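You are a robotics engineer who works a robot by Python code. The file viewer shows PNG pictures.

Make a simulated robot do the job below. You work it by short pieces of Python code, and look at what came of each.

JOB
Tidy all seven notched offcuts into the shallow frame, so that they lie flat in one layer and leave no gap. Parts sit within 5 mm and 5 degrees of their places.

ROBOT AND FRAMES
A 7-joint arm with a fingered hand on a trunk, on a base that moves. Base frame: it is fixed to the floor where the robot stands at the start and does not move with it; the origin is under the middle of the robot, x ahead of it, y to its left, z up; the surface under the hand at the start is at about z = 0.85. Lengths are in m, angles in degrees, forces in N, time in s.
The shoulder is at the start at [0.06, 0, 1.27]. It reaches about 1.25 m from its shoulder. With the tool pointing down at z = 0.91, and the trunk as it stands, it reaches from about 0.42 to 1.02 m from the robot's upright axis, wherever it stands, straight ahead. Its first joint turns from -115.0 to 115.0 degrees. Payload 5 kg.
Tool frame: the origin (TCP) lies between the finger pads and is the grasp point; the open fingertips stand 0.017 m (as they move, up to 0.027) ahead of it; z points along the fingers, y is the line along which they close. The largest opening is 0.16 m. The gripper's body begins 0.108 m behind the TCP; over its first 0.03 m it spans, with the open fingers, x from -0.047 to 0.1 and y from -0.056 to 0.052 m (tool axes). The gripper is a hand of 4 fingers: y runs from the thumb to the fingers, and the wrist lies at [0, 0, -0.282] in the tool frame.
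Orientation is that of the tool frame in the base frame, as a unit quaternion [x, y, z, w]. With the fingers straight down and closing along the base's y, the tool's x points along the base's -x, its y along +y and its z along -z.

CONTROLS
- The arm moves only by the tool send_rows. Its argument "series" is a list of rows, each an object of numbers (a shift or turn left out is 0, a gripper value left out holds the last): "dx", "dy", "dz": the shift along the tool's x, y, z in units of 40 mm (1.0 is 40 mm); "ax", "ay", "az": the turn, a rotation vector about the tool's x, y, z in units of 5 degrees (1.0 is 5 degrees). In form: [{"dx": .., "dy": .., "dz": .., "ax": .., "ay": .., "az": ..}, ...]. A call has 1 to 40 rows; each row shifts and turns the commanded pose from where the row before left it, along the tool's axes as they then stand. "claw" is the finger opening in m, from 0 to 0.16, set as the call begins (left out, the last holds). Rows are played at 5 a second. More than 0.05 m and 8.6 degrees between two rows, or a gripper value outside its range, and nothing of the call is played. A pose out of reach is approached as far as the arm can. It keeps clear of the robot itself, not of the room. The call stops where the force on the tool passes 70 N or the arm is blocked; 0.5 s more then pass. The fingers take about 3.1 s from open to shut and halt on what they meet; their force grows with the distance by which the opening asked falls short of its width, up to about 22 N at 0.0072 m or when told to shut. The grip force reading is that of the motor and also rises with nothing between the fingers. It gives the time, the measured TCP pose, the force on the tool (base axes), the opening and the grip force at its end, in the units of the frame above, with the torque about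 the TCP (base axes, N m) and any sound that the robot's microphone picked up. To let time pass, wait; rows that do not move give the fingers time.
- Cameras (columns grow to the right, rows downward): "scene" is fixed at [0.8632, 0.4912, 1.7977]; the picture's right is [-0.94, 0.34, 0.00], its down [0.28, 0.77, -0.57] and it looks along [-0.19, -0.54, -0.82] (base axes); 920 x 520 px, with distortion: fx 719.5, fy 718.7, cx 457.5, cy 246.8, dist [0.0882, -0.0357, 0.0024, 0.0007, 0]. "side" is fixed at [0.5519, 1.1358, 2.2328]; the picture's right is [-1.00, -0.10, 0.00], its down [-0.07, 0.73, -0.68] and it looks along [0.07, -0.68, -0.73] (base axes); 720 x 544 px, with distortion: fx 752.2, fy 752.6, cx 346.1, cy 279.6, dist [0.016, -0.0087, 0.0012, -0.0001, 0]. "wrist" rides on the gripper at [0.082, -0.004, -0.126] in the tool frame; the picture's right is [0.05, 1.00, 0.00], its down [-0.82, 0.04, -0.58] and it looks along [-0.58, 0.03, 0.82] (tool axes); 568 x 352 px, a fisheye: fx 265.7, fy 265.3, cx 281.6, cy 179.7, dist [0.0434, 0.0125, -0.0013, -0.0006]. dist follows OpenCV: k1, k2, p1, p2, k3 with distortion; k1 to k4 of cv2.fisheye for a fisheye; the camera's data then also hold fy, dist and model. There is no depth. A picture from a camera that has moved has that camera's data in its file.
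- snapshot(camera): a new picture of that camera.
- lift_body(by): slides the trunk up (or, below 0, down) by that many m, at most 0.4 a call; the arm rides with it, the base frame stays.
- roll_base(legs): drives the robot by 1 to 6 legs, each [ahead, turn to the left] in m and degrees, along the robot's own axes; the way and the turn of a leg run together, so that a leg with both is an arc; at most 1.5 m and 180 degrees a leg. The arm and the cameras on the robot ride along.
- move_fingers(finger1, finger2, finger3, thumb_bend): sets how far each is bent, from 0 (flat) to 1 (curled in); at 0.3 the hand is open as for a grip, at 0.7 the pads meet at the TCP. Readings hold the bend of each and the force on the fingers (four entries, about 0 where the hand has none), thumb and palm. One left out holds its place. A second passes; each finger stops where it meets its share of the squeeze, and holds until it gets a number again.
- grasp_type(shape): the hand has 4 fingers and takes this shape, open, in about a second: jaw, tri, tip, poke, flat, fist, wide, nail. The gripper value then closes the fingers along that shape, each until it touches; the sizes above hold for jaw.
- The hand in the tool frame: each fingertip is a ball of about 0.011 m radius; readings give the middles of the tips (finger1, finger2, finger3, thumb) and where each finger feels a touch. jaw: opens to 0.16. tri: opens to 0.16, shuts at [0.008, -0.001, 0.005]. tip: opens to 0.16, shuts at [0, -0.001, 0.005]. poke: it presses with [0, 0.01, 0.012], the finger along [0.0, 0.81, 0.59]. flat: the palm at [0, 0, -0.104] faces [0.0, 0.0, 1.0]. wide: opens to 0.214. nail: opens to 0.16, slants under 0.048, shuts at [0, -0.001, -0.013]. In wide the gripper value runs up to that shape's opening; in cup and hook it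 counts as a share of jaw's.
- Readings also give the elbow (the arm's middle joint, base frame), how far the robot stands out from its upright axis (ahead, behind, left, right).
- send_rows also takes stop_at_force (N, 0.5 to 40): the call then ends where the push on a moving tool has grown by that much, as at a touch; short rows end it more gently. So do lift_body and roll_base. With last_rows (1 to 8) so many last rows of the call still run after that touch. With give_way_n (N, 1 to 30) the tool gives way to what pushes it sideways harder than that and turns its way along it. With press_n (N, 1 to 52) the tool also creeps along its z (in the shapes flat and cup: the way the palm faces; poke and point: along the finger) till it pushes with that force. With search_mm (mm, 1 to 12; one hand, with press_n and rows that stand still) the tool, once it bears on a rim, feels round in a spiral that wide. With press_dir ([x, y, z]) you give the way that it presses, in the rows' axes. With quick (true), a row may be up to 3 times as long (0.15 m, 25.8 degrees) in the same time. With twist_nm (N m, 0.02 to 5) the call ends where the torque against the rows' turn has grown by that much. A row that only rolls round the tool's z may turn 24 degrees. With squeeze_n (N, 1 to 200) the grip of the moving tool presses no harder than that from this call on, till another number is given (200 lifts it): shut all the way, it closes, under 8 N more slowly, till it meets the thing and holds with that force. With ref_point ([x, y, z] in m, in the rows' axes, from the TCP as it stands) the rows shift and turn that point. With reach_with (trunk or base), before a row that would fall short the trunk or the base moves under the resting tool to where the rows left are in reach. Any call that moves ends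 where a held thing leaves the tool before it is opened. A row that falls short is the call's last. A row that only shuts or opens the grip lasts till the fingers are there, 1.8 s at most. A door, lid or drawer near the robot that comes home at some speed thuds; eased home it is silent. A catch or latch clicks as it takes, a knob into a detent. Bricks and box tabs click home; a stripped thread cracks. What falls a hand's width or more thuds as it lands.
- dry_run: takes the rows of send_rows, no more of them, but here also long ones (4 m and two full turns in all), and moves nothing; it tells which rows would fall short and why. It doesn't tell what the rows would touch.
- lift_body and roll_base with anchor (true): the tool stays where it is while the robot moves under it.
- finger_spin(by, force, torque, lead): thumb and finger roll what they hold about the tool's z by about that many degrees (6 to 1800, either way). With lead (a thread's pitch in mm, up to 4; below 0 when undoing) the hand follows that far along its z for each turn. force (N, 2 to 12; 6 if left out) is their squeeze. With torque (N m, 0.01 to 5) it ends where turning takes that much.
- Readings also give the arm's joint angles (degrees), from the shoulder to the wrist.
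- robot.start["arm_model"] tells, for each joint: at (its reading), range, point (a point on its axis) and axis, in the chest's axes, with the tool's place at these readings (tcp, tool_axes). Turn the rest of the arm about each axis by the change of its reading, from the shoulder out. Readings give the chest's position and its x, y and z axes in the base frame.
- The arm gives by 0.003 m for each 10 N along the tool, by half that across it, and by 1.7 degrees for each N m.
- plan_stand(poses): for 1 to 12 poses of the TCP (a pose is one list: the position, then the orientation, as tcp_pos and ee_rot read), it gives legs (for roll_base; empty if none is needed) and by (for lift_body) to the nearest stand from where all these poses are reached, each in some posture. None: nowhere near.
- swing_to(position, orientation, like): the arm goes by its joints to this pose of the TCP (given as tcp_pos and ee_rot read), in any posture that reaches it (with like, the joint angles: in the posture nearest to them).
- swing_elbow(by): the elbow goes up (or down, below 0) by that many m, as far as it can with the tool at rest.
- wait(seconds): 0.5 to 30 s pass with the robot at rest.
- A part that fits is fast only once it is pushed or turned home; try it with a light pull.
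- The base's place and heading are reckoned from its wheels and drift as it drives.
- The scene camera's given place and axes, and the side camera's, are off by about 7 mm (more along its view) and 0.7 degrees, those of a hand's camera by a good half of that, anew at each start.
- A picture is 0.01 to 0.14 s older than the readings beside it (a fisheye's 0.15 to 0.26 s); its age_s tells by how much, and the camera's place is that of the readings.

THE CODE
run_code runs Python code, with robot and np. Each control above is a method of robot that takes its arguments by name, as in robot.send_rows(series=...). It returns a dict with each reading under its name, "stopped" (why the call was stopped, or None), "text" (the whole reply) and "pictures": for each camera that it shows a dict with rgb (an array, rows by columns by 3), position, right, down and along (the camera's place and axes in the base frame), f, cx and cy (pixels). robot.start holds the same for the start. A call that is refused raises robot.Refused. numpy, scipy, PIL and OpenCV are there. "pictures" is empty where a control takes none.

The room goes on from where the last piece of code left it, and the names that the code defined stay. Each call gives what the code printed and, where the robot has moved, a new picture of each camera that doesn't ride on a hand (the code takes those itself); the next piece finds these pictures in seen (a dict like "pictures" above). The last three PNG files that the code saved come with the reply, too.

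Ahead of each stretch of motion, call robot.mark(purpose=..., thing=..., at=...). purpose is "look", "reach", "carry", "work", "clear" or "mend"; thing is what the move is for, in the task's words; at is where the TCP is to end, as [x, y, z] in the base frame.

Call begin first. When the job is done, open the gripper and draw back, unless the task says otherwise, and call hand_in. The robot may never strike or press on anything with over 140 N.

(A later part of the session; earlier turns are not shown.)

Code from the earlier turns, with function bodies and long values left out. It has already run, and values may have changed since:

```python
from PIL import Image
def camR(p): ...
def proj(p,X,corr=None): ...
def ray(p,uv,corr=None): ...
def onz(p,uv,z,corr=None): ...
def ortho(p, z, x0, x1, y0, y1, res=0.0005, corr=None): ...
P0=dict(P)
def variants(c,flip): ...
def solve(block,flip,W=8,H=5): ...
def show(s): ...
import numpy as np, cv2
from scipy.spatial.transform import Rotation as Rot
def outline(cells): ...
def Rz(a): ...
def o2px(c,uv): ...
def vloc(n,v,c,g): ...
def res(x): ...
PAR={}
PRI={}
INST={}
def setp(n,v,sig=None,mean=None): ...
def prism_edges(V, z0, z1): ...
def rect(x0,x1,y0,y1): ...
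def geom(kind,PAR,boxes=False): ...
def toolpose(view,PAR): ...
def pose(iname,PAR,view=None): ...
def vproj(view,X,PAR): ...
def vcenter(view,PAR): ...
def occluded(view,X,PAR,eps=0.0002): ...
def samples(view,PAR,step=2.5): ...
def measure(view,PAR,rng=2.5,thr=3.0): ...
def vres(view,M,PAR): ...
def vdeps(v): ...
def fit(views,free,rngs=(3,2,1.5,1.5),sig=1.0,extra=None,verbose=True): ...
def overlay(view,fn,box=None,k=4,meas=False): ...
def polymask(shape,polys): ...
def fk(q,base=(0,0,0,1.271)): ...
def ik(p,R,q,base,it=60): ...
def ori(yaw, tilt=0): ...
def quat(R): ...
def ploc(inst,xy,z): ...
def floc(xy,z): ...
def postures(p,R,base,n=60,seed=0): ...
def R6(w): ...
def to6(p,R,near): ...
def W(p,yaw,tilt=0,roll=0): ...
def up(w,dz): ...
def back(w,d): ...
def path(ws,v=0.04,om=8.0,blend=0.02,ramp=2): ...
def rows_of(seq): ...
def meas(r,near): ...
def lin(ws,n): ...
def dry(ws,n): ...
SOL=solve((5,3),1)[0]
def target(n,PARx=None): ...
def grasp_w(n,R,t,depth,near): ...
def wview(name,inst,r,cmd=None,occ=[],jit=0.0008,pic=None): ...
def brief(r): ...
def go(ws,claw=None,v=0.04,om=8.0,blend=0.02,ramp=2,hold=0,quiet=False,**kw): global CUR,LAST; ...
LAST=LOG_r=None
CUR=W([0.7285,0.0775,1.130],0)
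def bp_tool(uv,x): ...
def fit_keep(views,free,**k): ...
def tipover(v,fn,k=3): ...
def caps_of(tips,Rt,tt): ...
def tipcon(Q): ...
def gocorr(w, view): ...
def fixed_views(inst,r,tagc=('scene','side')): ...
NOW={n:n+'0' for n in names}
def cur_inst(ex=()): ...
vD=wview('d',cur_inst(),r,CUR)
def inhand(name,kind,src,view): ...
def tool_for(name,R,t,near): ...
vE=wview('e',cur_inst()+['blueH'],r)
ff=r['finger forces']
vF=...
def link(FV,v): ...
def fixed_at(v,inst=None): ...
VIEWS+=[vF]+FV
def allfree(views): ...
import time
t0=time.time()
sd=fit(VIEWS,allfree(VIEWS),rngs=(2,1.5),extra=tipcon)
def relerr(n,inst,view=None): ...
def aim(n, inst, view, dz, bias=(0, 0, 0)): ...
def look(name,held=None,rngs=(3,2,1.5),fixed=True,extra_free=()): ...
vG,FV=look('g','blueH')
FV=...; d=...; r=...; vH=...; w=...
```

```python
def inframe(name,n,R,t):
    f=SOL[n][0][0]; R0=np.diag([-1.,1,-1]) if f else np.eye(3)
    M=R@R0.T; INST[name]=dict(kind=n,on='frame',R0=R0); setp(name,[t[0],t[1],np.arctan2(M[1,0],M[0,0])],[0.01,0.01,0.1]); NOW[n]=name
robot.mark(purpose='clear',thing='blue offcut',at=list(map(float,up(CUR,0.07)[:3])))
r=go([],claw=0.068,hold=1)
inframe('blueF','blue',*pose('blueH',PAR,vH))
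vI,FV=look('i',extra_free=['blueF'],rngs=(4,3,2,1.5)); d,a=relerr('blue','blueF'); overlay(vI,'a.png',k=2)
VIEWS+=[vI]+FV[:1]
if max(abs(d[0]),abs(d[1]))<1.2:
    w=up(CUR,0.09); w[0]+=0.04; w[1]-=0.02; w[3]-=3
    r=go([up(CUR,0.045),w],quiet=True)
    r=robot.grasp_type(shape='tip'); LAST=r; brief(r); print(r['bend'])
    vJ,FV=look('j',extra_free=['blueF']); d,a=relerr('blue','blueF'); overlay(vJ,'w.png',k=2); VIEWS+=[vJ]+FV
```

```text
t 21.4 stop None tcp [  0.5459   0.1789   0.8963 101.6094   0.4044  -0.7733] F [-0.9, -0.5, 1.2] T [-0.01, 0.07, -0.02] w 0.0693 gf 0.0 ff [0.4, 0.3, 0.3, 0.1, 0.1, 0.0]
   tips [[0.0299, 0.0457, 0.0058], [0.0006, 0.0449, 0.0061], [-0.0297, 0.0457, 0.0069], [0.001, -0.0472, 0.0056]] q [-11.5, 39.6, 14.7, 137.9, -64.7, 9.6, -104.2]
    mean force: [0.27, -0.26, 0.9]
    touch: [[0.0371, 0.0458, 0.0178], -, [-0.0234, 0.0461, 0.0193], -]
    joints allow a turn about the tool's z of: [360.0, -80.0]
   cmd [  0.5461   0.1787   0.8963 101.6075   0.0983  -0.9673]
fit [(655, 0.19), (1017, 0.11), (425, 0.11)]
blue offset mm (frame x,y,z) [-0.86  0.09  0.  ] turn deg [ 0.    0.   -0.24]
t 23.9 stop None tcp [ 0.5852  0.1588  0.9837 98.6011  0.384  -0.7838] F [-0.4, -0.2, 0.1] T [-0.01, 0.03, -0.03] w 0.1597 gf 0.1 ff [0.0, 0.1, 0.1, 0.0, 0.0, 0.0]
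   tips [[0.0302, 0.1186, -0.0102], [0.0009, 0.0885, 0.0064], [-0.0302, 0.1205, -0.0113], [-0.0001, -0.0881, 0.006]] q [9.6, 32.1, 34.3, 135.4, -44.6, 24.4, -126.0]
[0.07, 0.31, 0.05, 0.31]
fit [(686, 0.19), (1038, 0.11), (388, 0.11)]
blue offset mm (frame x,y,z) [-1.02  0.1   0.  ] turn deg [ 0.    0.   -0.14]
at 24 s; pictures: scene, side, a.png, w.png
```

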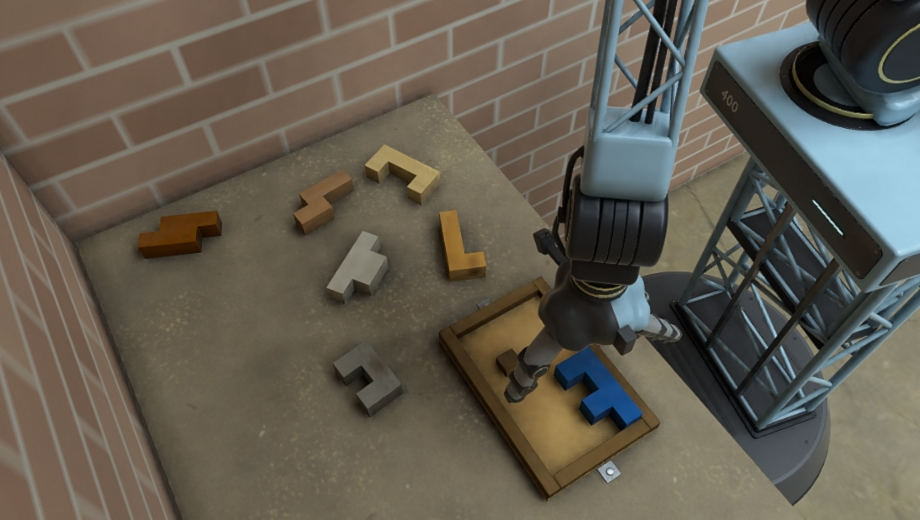

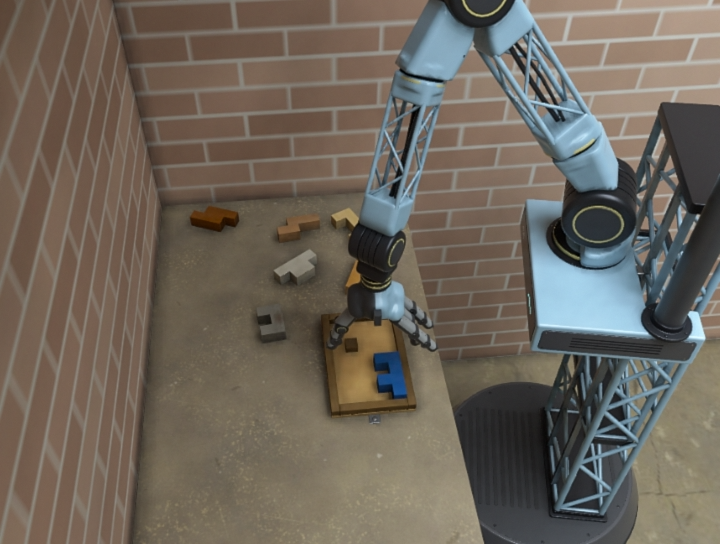

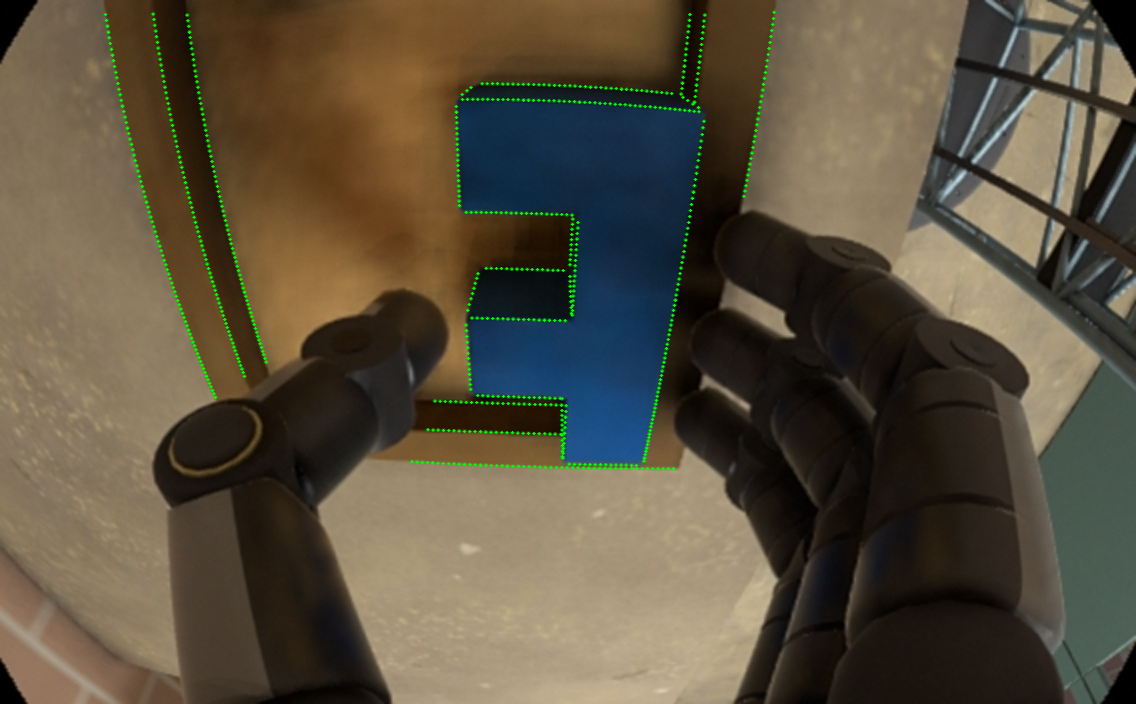

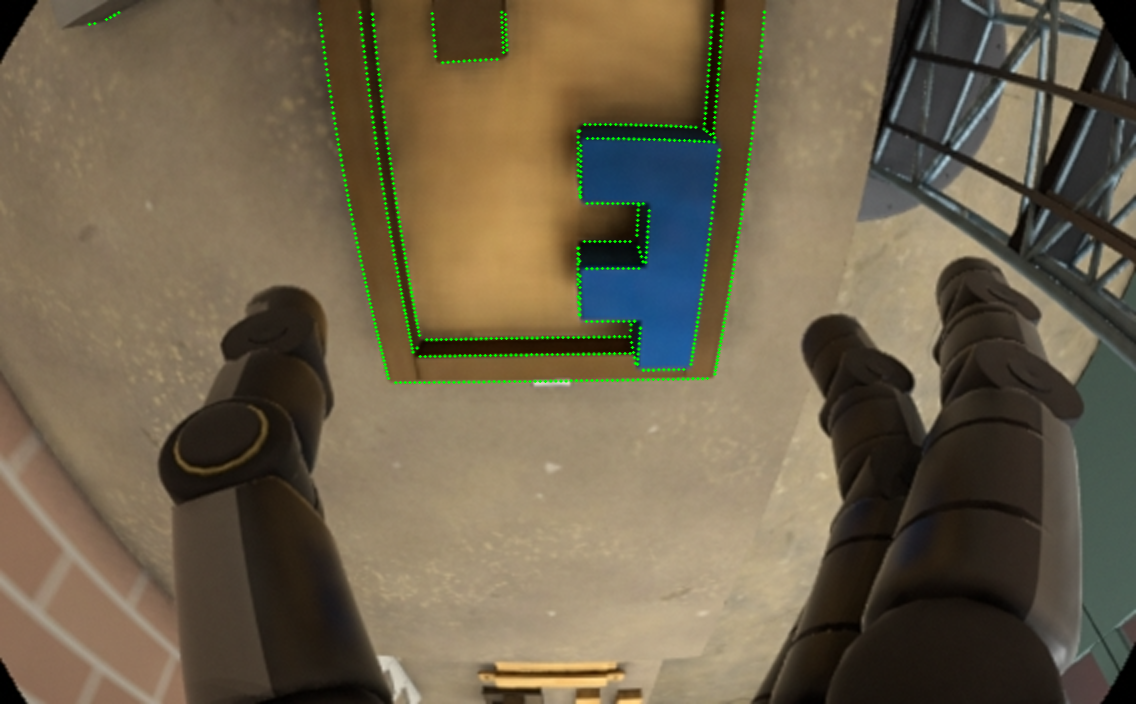

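```python
lib5=r'''
def hand_spheres(tips):
    S=[]
    for j,(A,B,r) in enumerate(caps_of(tips,np.eye(3),np.zeros(3))):
        th=j>=9; r0,r1=[(0.0105,0.0135),(0.0135,0.015),(0.015,0.015)][j%3]
        if th: r0+=0.0015; r1+=0.002
        for s in np.linspace(0,1,6): S.append((np.r_[A+(B-A)*s,r0+(r1-r0)*s],('f1','f2','f3','thumb')[j//3]))
    for x in (-0.035,0,0.035):
        for y in (-0.045,0,0.042):
            for z in (-0.118,-0.145,-0.17): S.append((np.array([x,y,z,0.016]),'palm'))
    S+=[(np.array([-0.058,0,-0.125,0.014]),'lug'),(np.array([-0.058,0,-0.15,0.014]),'lug'),(np.array([0.086,-0.004,-0.131,0.023]),'cam'),(np.array([0,0,-0.21,0.05]),'neck'),(np.array([0,0,-0.282,0.07]),'wrist')]
    return np.array([s for s,_ in S]),[n for _,n in S]
def clearance(seq,tips,insts,held=None,top=6):
    S,N=hand_spheres(tips); N=list(N); best={}
    if held:
        p=PAR[held]; Rh=Rot.from_rotvec(p[:3]).as_matrix()@INST[held]['R0']
        E=geom(INST[held]['kind'],PAR); X=np.vstack([E[:,0]+(E[:,1]-E[:,0])*s for s in (0,.25,.5,.75)])@Rh.T+p[3:]
        S=np.vstack([S,np.c_[X,np.zeros(len(X))]]); N+=['held']*len(X)
    Ru=Rz(np.radians(11.85)); B=[]
    for i in insts:
        R,t=pose(i,PAR); bx=geom(INST[i]['kind'],PAR,True); B.append((i,R,t,np.array([b[0] for b in bx]),np.array([b[1] for b in bx])))
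    for k,w in enumerate(seq):
        X=S[:,:3]@R6(w).T+w[:3]; U=X@Ru
        ds={'table':X[:,2]-PAR['zt'][0],'farwall':1.1-U[:,0],'rightwall':U[:,1]+0.583}
        for i,R,t,lo,hi in B:
            Xl=((X-t)@R)[:,None]; q=np.maximum(lo-Xl,Xl-hi)
            ds[i]=(np.linalg.norm(np.maximum(q,0),axis=-1)+np.minimum(q.max(-1),0)).min(1)
        for o,d in ds.items():
            d=d-S[:,3]
            for nm in set(N):
                m=d[[a==nm for a in N]].min()
                if m<best.get((nm,o),(9,))[0]: best[(nm,o)]=(m,k)
    print('; '.join(f'{a}-{o} {m*1000:.1f}@{k}' for (a,o),(m,k) in sorted(best.items(),key=lambda x:x[1][0])[:top]))
def tips_tip(w): return [[0.03,0.12,-0.011],[0,w/2+0.0088,0.006],[-0.03,0.12,-0.011],[0,-w/2-0.0088,0.006]]
def tips_jaw(w): return [[0.03,w/2+0.0105,0.006],[0,w/2+0.0105,0.006],[-0.03,w/2+0.0105,0.006],[0,-w/2-0.0125,0.004]]
def pinch(p,yaw,tilt,zt_=0.006):
    w=W(p,yaw,tilt); return back(w,zt_)
def yaw_of(y,near):
    a=np.degrees(np.arctan2(-y[0],y[1])); return a+360*np.round((near-a)/360)
'''
exec(lib5)
sd=fit(VIEWS,allfree(VIEWS),rngs=(1.5,),extra=tipcon,verbose=False)
for f in ['dim','zt','fdim','frame','c_wrist']: print(f,PAR[f])
zt=PAR['zt'][0]
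def r_pick(inst):
    R,t=pose(inst,PAR); return pinch(ploc(inst,(0.48,2.5),zt+0.020),yaw_of(-R[:,1],78),-38)
pk=r_pick('brown0'); print(pk)
pre=up(pk,0.055)
seqA=path([CUR,W([0.86,-0.12,0.99],84,-20),pre],blend=0.03); print(len(seqA))
clearance(seqA,tips_tip(0.13),cur_inst()); clearance(path([pre,pk]),tips_tip(0.108),cur_inst())
R,t=pose('brown0',PAR); INST['tmpH']=dict(kind='brown',on='hand',R0=R6(pk).T@R); setp('tmpH',np.r_[0,0,0,R6(pk).T@(t-pk[:3])])
hs=zt+0.0575-0.0133
sd1=pinch([0.82,0.33,hs],-100,52)
seqB=path([pk,up(pk,0.06)+[-0.01,0,0,0,0,0],W([0.95,-0.16,0.98],60,-15),W([0.86,0.14,0.99],-40,20),up(sd1,0.06),sd1]); print(len(seqB))
clearance(seqB,tips_tip(0.086),cur_inst(['brown']),'tmpH')
sd2=pinch([0.82,0.33,hs],-100,-75)
seqC=path([sd1,sd2]); clearance(seqC,tips_tip(0.106),cur_inst(['brown']))
pl=pinch(floc((2.5,4.5),zt+0.01+0.021),-168.1,15)
seqD=path([sd2,up(sd2,0.05),up(pl,0.08),pl]); clearance(seqD,tips_tip(0.086),cur_inst(['brown']))
allw=[CUR,W([0.86,-0.12,0.99],84,-20),pre,pk,up(pk,0.06),W([0.95,-0.16,0.98],60,-15),W([0.86,0.14,0.99],-40,20),up(sd1,0.06),sd1,sd2,up(sd2,0.05),up(pl,0.08),pl]
print(robot.dry_run(series=rows_of(lin(allw,[2,2,1,1,2,5,4,1,8,1,6,1])))['text'])
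```

```text
dim [0.0291 0.0007 0.031 ]
zt [0.8511]
fdim [0.0006 0.0005 0.0177 0.0098 0.0162 0.0279 0.016 ]
frame [ 0.6022  0.1227 -1.3645]
c_wrist [ 0.0022  0.0052 -0.0024 -0.0015 -0.0021  0.0031]
[  1.0612  -0.2849   0.8758  77.9991 -38.       0.    ]
20
wrist-farwall -20.3@19; palm-farwall 9.3@19; neck-farwall 17.6@19; thumb-farwall 24.1@19; f2-brown0 36.3@19; thumb-brown0 38.8@18
wrist-farwall -20.3@0; f3-table 4.4@4; f2-brown0 5.4@3; thumb-brown0 6.0@4; thumb-table 8.0@4; palm-farwall 9.3@0
33
wrist-farwall -20.3@0; held-table 0.0@0; f3-table 4.4@0; thumb-table 8.0@0; palm-farwall 9.3@0; f2-table 9.5@0
lug-table 8.1@18; f3-table 9.1@18; f1-table 20.5@0; wrist-dark0 21.2@18; palm-table 26.5@18; thumb-table 28.9@9
f1-frame 3.1@20; thumb-frame 3.9@20; f2-frame 5.3@20; lug-table 8.1@0; f3-table 9.1@0; thumb-table 19.0@20
every row is in reach
fingertips at the last pose, as now bent (base frame): [[0.707, 0.067, 0.889], [0.668, 0.089, 0.88], [0.65, 0.054, 0.905], [0.631, 0.264, 0.882]]
at 24 s; pictures: scene, side
```

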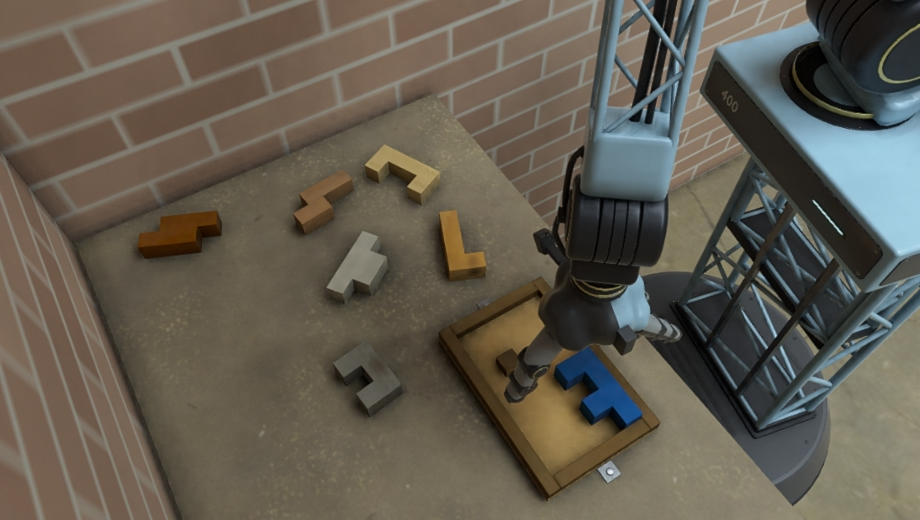

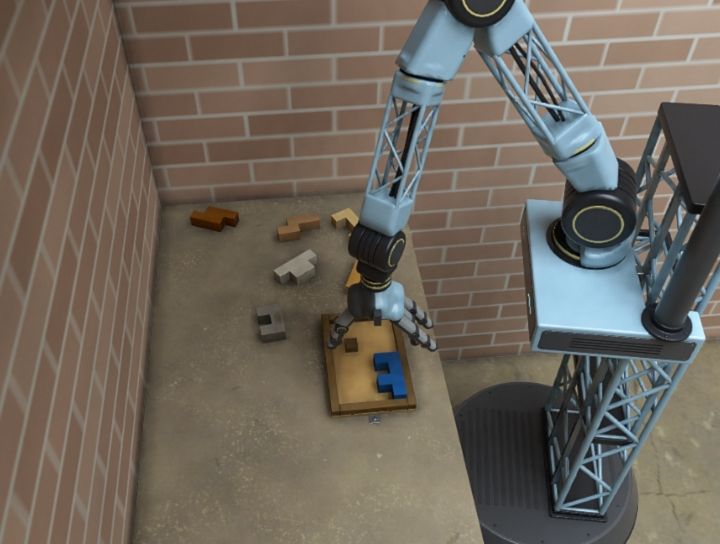

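```python
def drum_overlay(pic,cam,r,fn,rad=0.044,hl=0.044,k=5):
    base=(r['chest position'][0],r['chest position'][1],0,r['chest position'][2])
    t,Rc,pts,axs=fk(r['joint angles'],base); Rt=Rot.from_quat(r['ee_rot']).as_matrix(); c=np.array(r['tcp_pos'])+Rt@[0,0,-0.282]; ax=axs[5]
    a=np.cross(ax,[0,0,1.]); a/=np.linalg.norm(a); b=np.cross(ax,a); th=np.linspace(0,2*np.pi,60)
    X=np.vstack([c+s*hl*ax+rad*(np.outer(np.cos(th),a)+np.outer(np.sin(th),b)) for s in (-1,1)])
    u=proj(pic,X,PAR['c_'+cam]); uc=proj(pic,c,PAR['c_'+cam]).astype(int); x0,y0=max(0,uc[0]-100),max(0,uc[1]-100)
    o=cv2.resize(np.ascontiguousarray(pic['rgb'][y0:y0+200,x0:x0+200]),None,fx=k,fy=k,interpolation=cv2.INTER_CUBIC)
    for q in u: cv2.circle(o,(int((q[0]-x0+.5)*k),int((q[1]-y0+.5)*k)),2,(0,255,0),-1)
    Image.fromarray(o).save(fn)
drum_overlay(P0['scene'],'scene',robot.start,'a.png'); drum_overlay(seen['scene'],'scene',LAST,'b.png')
Ru=Rz(np.radians(11.85))
print((onz(vD['pic'],np.array([(400,517),(550,510),(700,496)])/2,zt,PAR['c_wrist'])@Ru).round(4))
print((onz(P0['scene'],[(76,243),(130,385),(182,515)],zt,PAR['c_scene'])@Ru).round(4))
def r_pick(inst,tilt=-29,roll=3.0):
    R,t=pose(inst,PAR); w=W(ploc(inst,(0.43,2.5),zt+0.021),yaw_of(-R[:,1],78),tilt)
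    Rt=R6(w)@Rot.from_rotvec([np.radians(roll),0,0]).as_matrix()
    return back(to6(w[:3],Rt,78),0.006)
for roll in (3,-3):
    pk=r_pick('brown0',-29,roll); print(pk); clearance(path([up(pk,0.055),pk]),tips_tip(0.106),cur_inst(),top=8)
```

```text
[[ 1.1103 -0.4871  0.8511]
 [ 1.1099 -0.4152  0.8511]
 [ 1.1094 -0.3475  0.8511]]
[[ 1.1031 -0.5902  0.8511]
 [ 1.1056 -0.3059  0.8511]
 [ 1.1028 -0.0983  0.8511]]
[  1.061   -0.2841   0.8773  79.4545 -29.0333   2.6236]
thumb-brown0 5.2@4; f2-brown0 5.2@3; f3-table 5.3@4; f2-table 7.7@4; wrist-farwall 8.2@0; thumb-table 11.8@4; palm-farwall 24.8@0; thumb-farwall 29.9@0
[  1.0617  -0.2843   0.8773  76.5436 -29.0333  -2.6236]
wrist-farwall -19.4@0; thumb-brown0 6.1@4; thumb-table 6.2@4; f2-brown0 7.9@4; palm-farwall 8.9@0; f2-table 13.3@4; f3-table 16.3@4; neck-farwall 18.2@0
at 24 s; pictures: a.png, b.png
```

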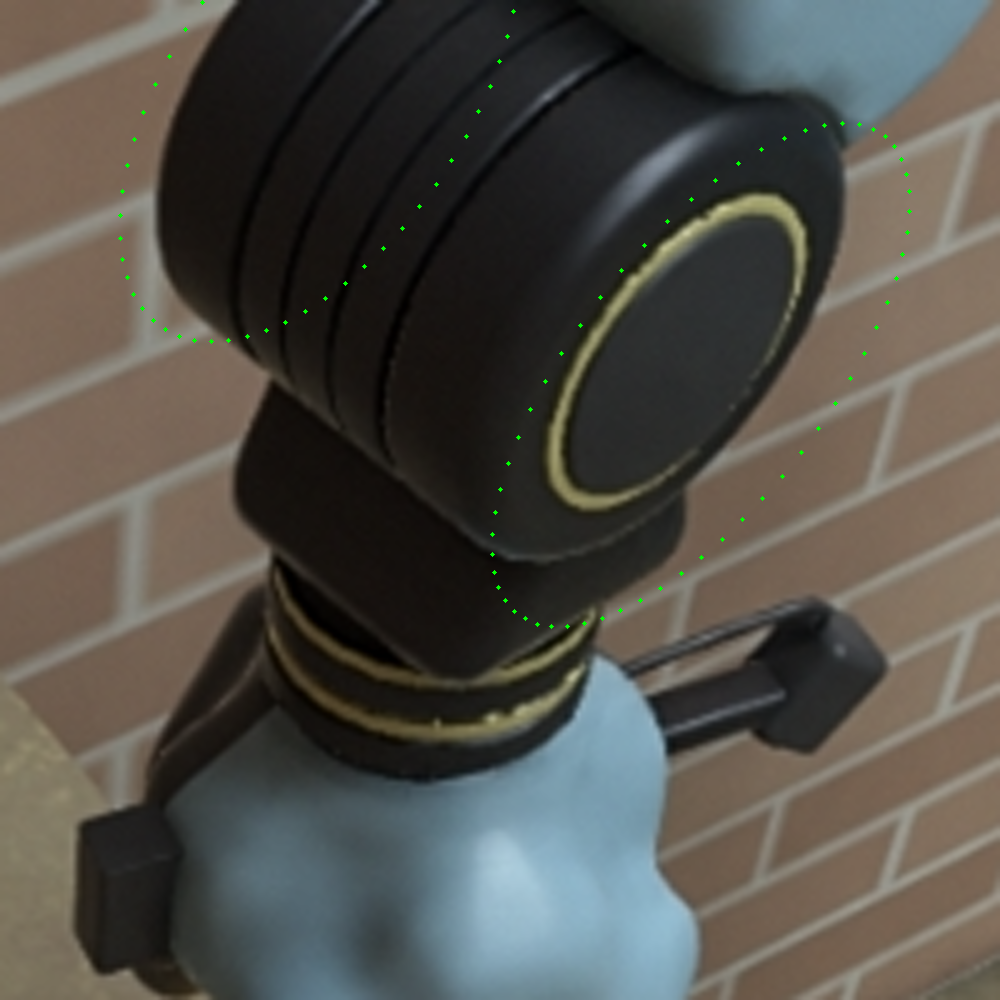

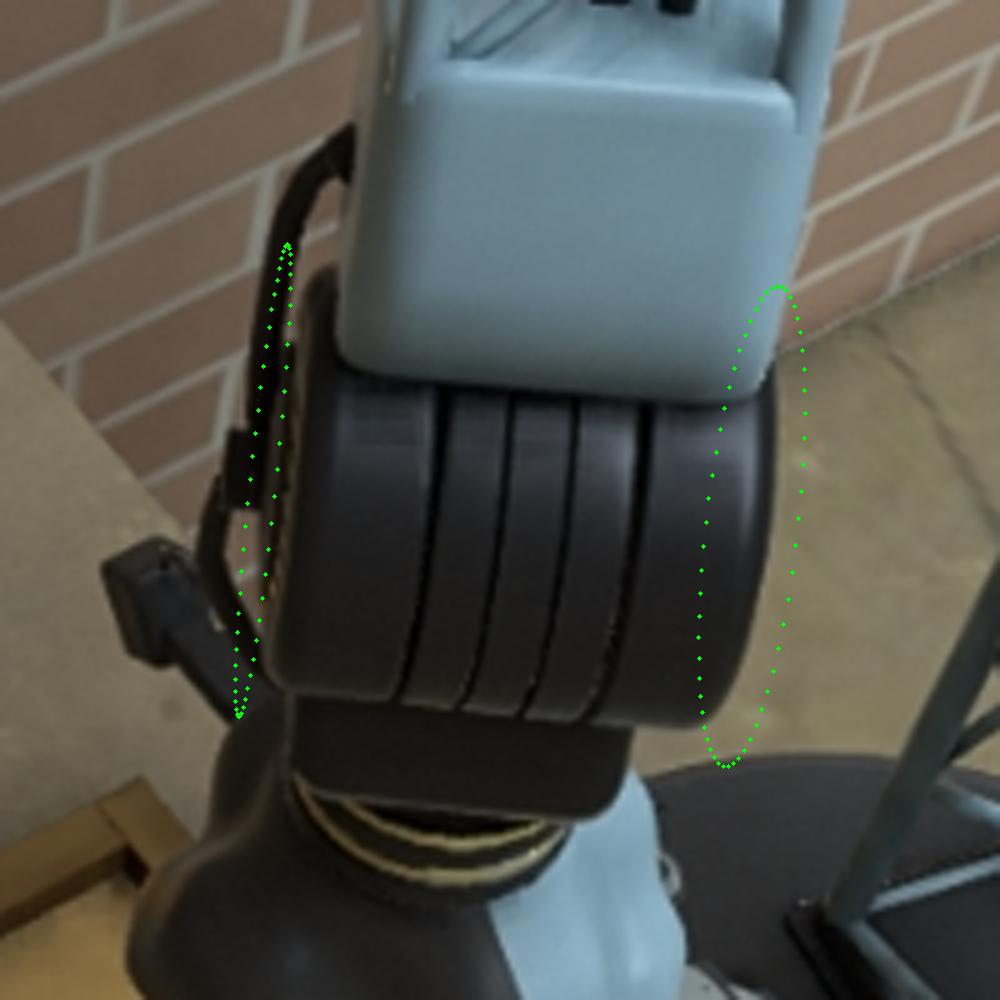

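```python
exec(lib5.replace('-0.282,0.07]','-0.282,0.057]').replace("1.1-U","1.104-U").replace("U[:,1]+0.583","U[:,1]+0.586"))
pk=r_pick('brown0',-32,2.0); pre=up(pk,0.05)
ws=[W([0.86,-0.13,0.99],84,-18),pre]
clearance(path([CUR]+ws,blend=0.03),tips_tip(0.12),cur_inst()); clearance(path([pre,pk]),tips_tip(0.106),cur_inst())
print(robot.dry_run(series=rows_of(path([CUR]+ws+[pk])))['text'])
robot.mark(purpose='reach',thing='brown offcut',at=list(map(float,pk[:3])))
r=go(ws,claw=0.11,blend=0.03)
vK,FV=look('k',rngs=(5,3,2,1.5),extra_free=[]); print(PAR['j_k']); tipover(vK,'w.png',2)
```

```text
wrist-farwall 15.3@19; palm-farwall 23.3@19; f2-brown0 30.7@19; thumb-farwall 31.6@19; thumb-brown0 35.3@18; neck-farwall 35.4@19
thumb-brown0 5.2@4; f3-table 5.5@4; f2-brown0 5.7@3; f2-table 8.7@4; thumb-table 10.8@4; wrist-farwall 15.3@0
every row is in reach
fingertips at the last pose, as now bent (base frame): [[0.94, -0.282, 0.896], [0.973, -0.271, 0.867], [0.949, -0.231, 0.866], [1.148, -0.305, 0.874]]
t 28.1 stop None tcp [  1.0603  -0.2848   0.9246  78.8818 -31.772    1.5654] F [0.1, 0.5, -0.4] T [-0.03, 0.03, 0.01] w 0.1081 gf 0.1 ff [0.0, 0.0, 0.0, 0.0, 0.0, 0.1]
   tips [[0.0303, 0.1236, -0.0156], [0.0003, 0.0649, 0.0062], [-0.0296, 0.1239, -0.0151], [-0.0003, -0.0683, 0.004]] q [13.5, 77.0, 14.4, 42.1, -49.8, 69.6, -157.0]
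    joints allow a turn about the tool's z of: [350.0, -20.0]
   cmd [  1.0612  -0.2839   0.9272  79.0592 -32.0157   1.696 ]
fit [(260, 0.18), (1135, 0.1), (550, 0.12)]
[-0.0001 -0.      0.0001  0.0008  0.0006 -0.0006]
at 28 s; pictures: scene, side, w.png
```

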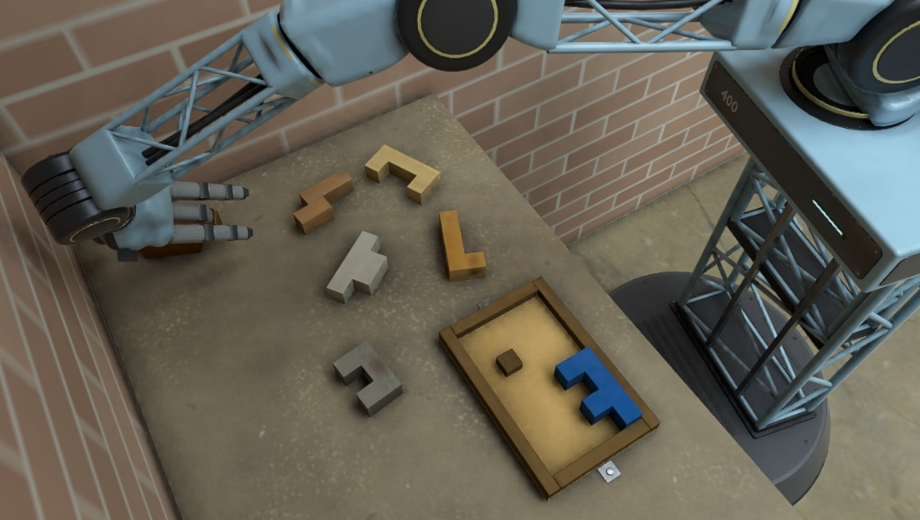

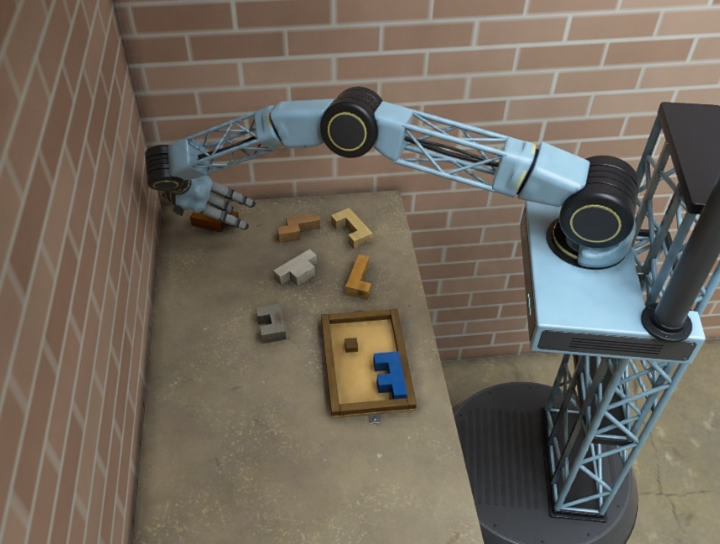

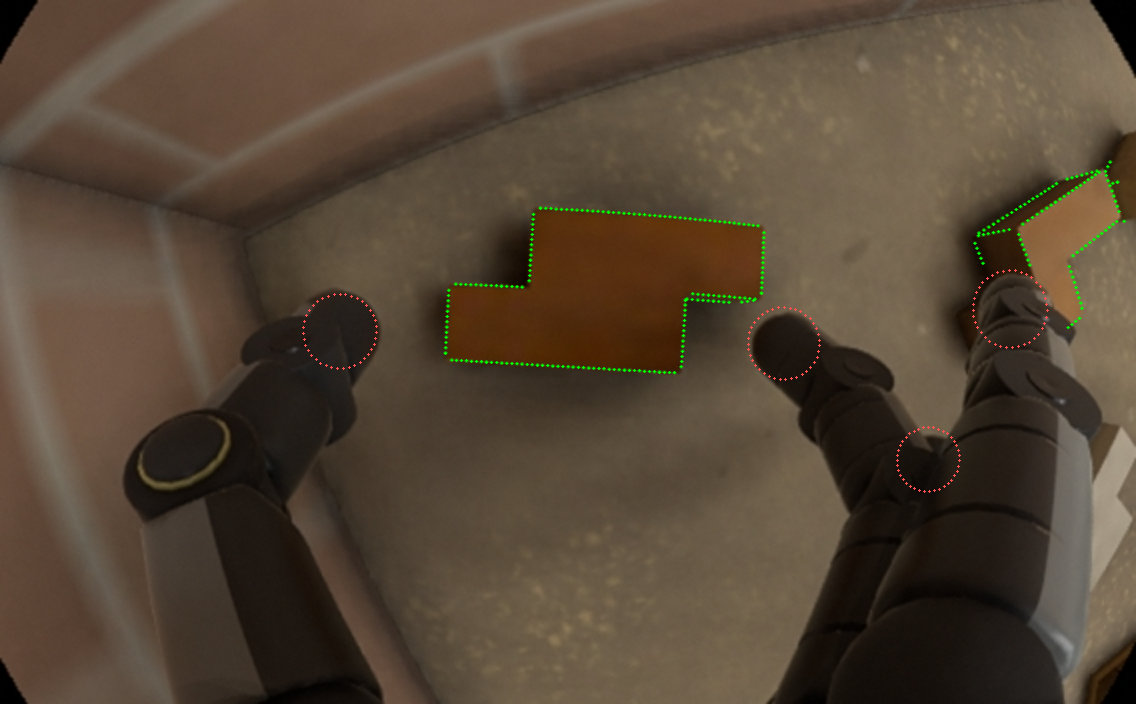

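```python
VIEWS.append(vK)
def seen6(view): 
    Rt,tt=toolpose(view,PAR); return to6(tt,Rt,CUR[3])
def corr(w,view): return np.array(w)+(CUR-seen6(view))
def check_piece(n,name,rngs=(5,3,2,1.5),fixed=True):
    # refit one piece that should be at rest, as a new instance
    old=NOW[n]; INST[name]=dict(INST[old]); setp(name,PAR[old],[0.0015,0.0015,0.03] if INST[old]['on']!='free' else None); NOW[n]=name
    v,FV=look('v_'+name,extra_free=[name],rngs=rngs,fixed=fixed); print(n,'moved',PAR[name]-PAR[old]); return v,FV
w=corr(r_pick('brown0',-32,2.0),vK); print(w-pk)
r=go([w],v=0.02,claw=0.104)
vL,FV=check_piece('brown','brown1'); print(r_pick('brown1',-32,2.0)-seen6(vL)); tipover(vL,'w.png',2)
```

```text
[ 0.0018 -0.      0.0023  0.1026 -0.3833  0.2433]
t 29.6 stop None tcp [  1.0633  -0.2855   0.8778  78.9358 -31.9028   2.0708] F [0.5, -0.4, -0.1] T [-0.04, -0.05, -0.01] w 0.1014 gf 0.1 ff [0.0, 0.0, 0.0, 0.0, 0.0, 0.0]
   tips [[0.0301, 0.1241, -0.0155], [-0.0002, 0.0622, 0.0058], [-0.0296, 0.1239, -0.0151], [0.0003, -0.0645, 0.0045]] q [12.9, 81.3, 13.5, 38.9, -50.1, 67.9, -156.2]
    joints allow a turn about the tool's z of: [350.0, -20.0]
   cmd [  1.063   -0.2839   0.8795  79.1618 -32.399    1.9393]
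fit [(297, 0.2), (1093, 0.1), (532, 0.12)]
brown moved [0.0003 0.     0.0031]
[-0.0043  0.0024 -0.0006  0.2338 -0.1435 -0.4217]
at 30 s; pictures: scene, side, w.png
```

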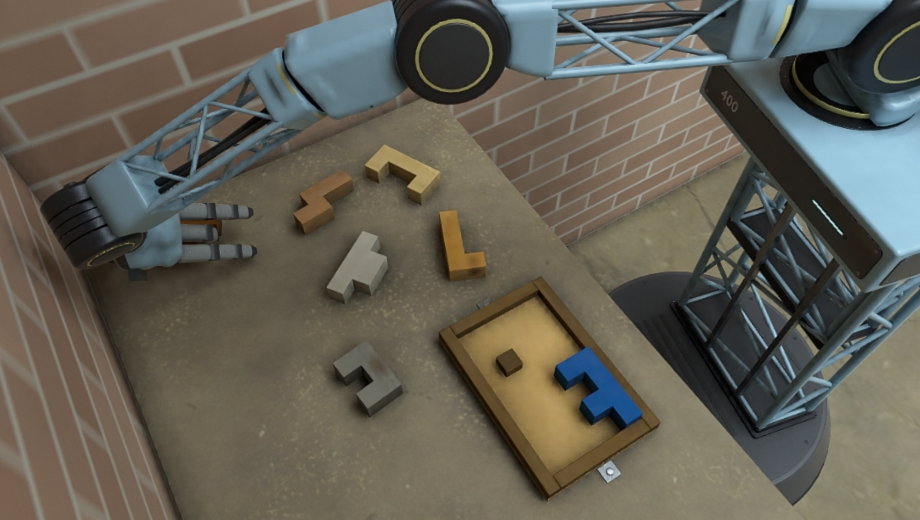

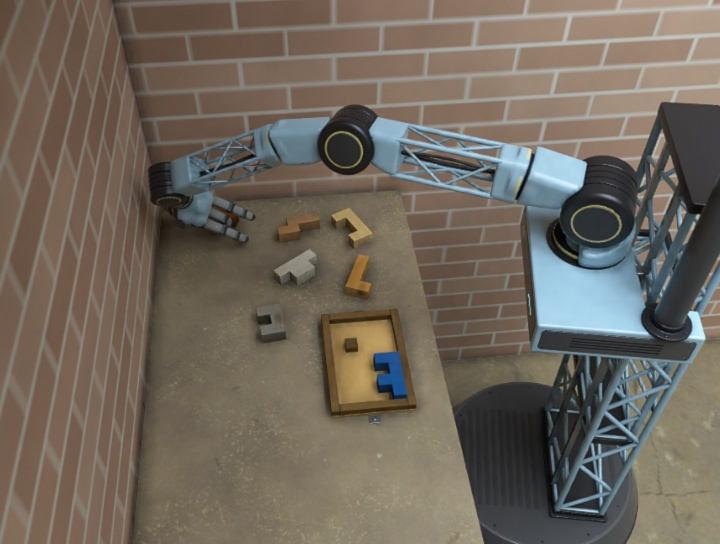

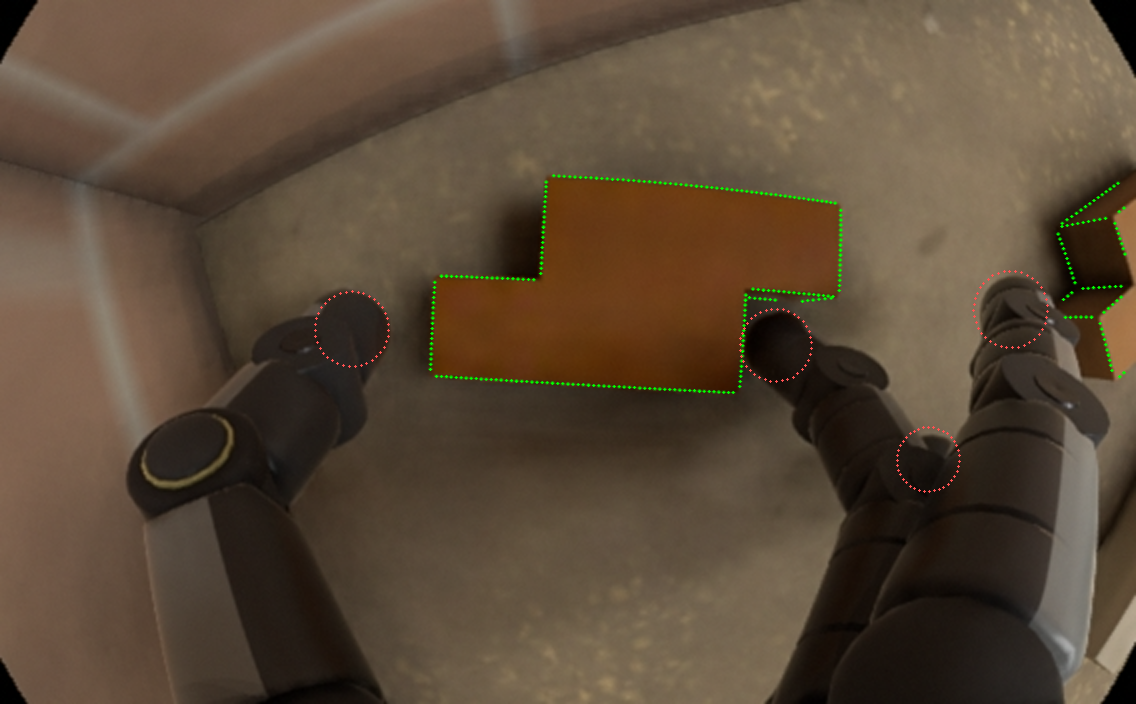

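```python
for v in (vK,vL):
    print(v['name'],'ests',[e.round(4) for e in v['ests']],'seen',seen6(v),'jit',PAR[v['jit']],v['pic']['age_s'])
v2=wview('l2',cur_inst(),LAST,jit=0.004); fit([v2],['j_l2'],rngs=(5,3,2,1.5)); print(v2['ests'],seen6(v2))
print(np.abs(v2['pic']['rgb'].astype(float)-vL['pic']['rgb']).mean())
R,t=pose('brown1',PAR); Rt,tt=toolpose(vL,PAR)
for tp in LAST['fingertips']: print((R.T@(Rt@tp+tt-t))*1000)
```

```text
k ests [array([ 1.0598, -0.2824,  0.9234]), array([ 1.0603, -0.2848,  0.9246])] seen [  1.0594  -0.2838   0.9248  78.9566 -31.6324   1.4527] jit [-0.0001 -0.      0.0001  0.0008  0.0006 -0.0006] 0.186
v_brown1 ests [array([ 1.0627, -0.2844,  0.8764]), array([ 1.0633, -0.2855,  0.8778])] seen [  1.0658  -0.2862   0.8778  79.0054 -31.8722   2.1176] jit [ 0.0001  0.      0.      0.0009 -0.003  -0.0002] 0.18
fit [(298, 0.2)]
[array([ 1.0627, -0.2844,  0.8764]), array([ 1.0633, -0.2855,  0.8778])] [  1.0658  -0.2862   0.8778  79.0036 -31.872    2.1171]
5.684994198143406
[   0.86   -105.7575   35.6729]
[-14.5334 -42.8556   3.8958]
[ -49.6423 -105.1085    3.8393]
[-16.6204  83.6904   9.9446]
at 30 s; pictures: none, as the robot has not moved
```

```python
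w=CUR.copy(); w[:3]+=R@np.array([-0.0005,-0.0045,-0.002])
r=go([w],v=0.01,ramp=0,quiet=True)
r=go([],claw=0.074,hold=1,squeeze_n=18)
inhand('brownH','brown','brown1',dict(Rt=R6(seen6(vL)),tt=seen6(vL)[:3]+R@np.array([-0.0005,-0.0045,-0.002]))); del NOW['brown']
vM,FV=look('m','brownH',rngs=(6,4,3,2,1.5)); print(np.degrees(PAR['brownH'][:3]),PAR['brownH'][3:]); tipover(vM,'w.png',2)
Rb,tb=pose('brownH',PAR,vM); Rt,tt=toolpose(vM,PAR)
for tp in LAST['fingertips']: print((Rb.T@(Rt@tp+tt-tb))*1000)
print(Rb,tb)
```

```text
t 31.7 stop None tcp [  1.0579  -0.2833   0.8767  78.9615 -31.9733   2.1555] F [0.2, 0.3, -0.3] T [0.01, 0.06, 0.04] w 0.0796 gf 17.7 ff [0.1, 16.6, 0.6, 0.0, 16.8, 0.0]
   tips [[0.0301, 0.1118, -0.0032], [0.0, 0.0481, 0.0055], [-0.0305, 0.1102, -0.0043], [-0.0001, -0.055, 0.0036]] q [13.1, 80.3, 13.3, 41.1, -50.2, 67.0, -155.2]
    mean force: [-0.14, -0.01, -0.07]
    touch: [-, [-0.0006, 0.0401, 0.0058], [-0.0352, 0.1101, 0.0034], [0.0005, -0.0454, 0.0039]]
    joints allow a turn about the tool's z of: [350.0, -20.0]
   cmd [  1.0587  -0.2825   0.8775  79.1618 -32.399    1.9393]
fit [(287, 0.18), (1115, 0.1), (532, 0.12)]
[ 0.0985 -1.1148  0.2149] [0.0106 0.0118 0.0162]
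[   7.4749 -100.7415   23.5403]
[-14.1056 -36.6347   2.    ]
[-43.9898 -98.9256  -8.4631]
[-16.9403  66.323    6.9913]
[[-0.2072  0.9783 -0.0079]
 [-0.9781 -0.2073 -0.0184]
 [-0.0196  0.0039  0.9998]] [ 1.0452 -0.3006  0.8667]
at 32 s; pictures: scene, side, w.png
```

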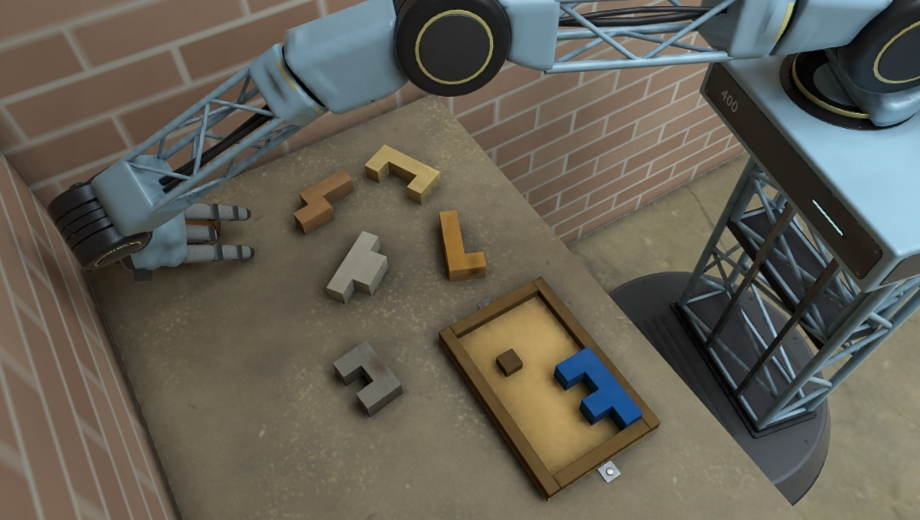

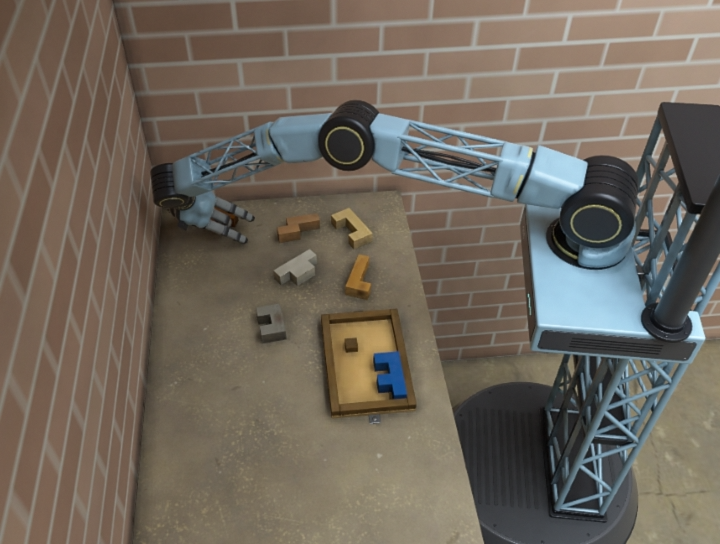

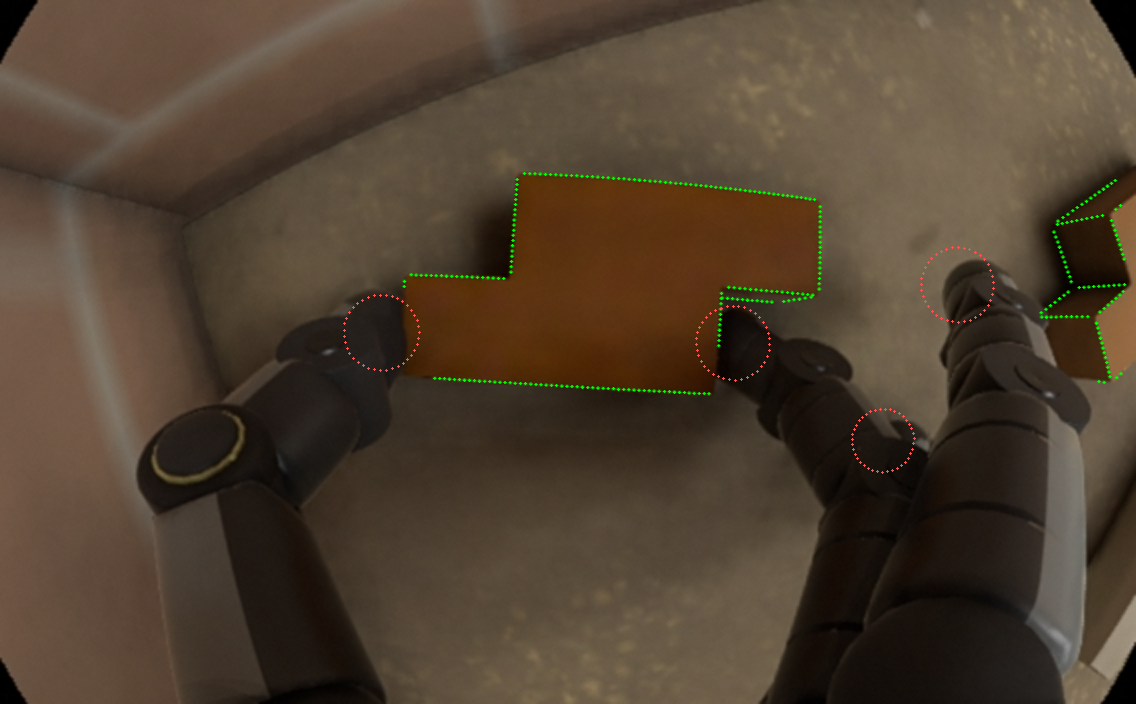

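```python
def stand_R(psi):
    y=-np.array([-np.sin(np.radians(psi)),np.cos(np.radians(psi)),0]); x=np.array([0,0,-1.]); return np.c_[x,y,np.cross(x,y)]
hw=PAR['dim'][0]-PAR['dim'][1]
sd1=tool_for('brownH',stand_R(-100),np.array([0.83,0.33,zt+hw]),-100); print(sd1)
ws=[up(CUR,0.06)+[-0.012,0,0,0,0,0],W([0.95,-0.16,0.98],60,-12),W([0.86,0.14,0.99],-40,22),up(sd1,0.07),up(sd1,0.012)]
seq=path([CUR]+ws); print(len(seq))
clearance(seq+[sd1],LAST['fingertips'],cur_inst(),'brownH',top=9)
print(robot.dry_run(series=rows_of(seq))['text'])
robot.mark(purpose='carry',thing='brown offcut',at=list(map(float,sd1[:3])))
r=go(ws,hold=1)
vN,FV=look('n','brownH',rngs=(6,4,3,2,1.5)); print(np.degrees(PAR['brownH'][:3]),PAR['brownH'][3:]); tipover(vN,'w.png',2)
print(pose('brownH',PAR,vN),PAR['j_n']); overlay(FV[0],'a.png',(230,330,530,520),4); overlay(FV[1],'b.png',(180,340,380,520),6)
```

```text
[   0.8204    0.34      0.8973 -101.9196   57.0405    0.9544]
33
f3-table -0.5@0; held-table 0.0@33; f2-table 9.6@0; f1-table 10.4@33; thumb-table 13.2@0; wrist-farwall 18.0@0; cam-table 22.4@33; palm-farwall 25.7@0; thumb-farwall 33.9@0
every row is in reach
fingertips at the last pose, as now bent (base frame): [[0.932, 0.336, 0.885], [0.866, 0.324, 0.906], [0.925, 0.303, 0.936], [0.765, 0.347, 0.909]]
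t 38.6 stop None tcp [   0.8213    0.3416    0.9131 -102.0412   56.854     0.7731] F [-0.1, -0.7, -0.9] T [0.02, 0.02, 0.0] w 0.0926 gf 17.7 ff [0.1, 16.8, 0.0, 0.1, 16.8, 0.0]
   tips [[0.0302, 0.0951, 0.0043], [0.0, 0.0481, 0.0055], [-0.0299, 0.0946, 0.0048], [-0.0001, -0.055, 0.0036]] q [-48.0, 84.4, -25.2, 42.3, -10.2, 99.8, 48.4]
    touch: [-, [0.0009, 0.0407, 0.0059], -, [-0.0001, -0.045, 0.0039]]
    joints allow a turn about the tool's z of: [140.0, -230.0]
   cmd [   0.8204    0.34      0.9093 -101.9196   57.0405    0.9544]
fit [(285, 0.18), (1119, 0.1), (290, 0.12)]
[ 1.2047 -0.9726  0.1642] [0.0103 0.0121 0.0167]
(array([[-0.0073, -0.9818,  0.1896],
       [ 0.0036,  0.1896,  0.9819],
       [-1.    ,  0.0079,  0.0022]]), array([0.8314, 0.3312, 0.8945])) [-0.     -0.     -0.      0.0001  0.0011  0.0005]
at 39 s; pictures: scene, side, w.png, a.png, b.png
```

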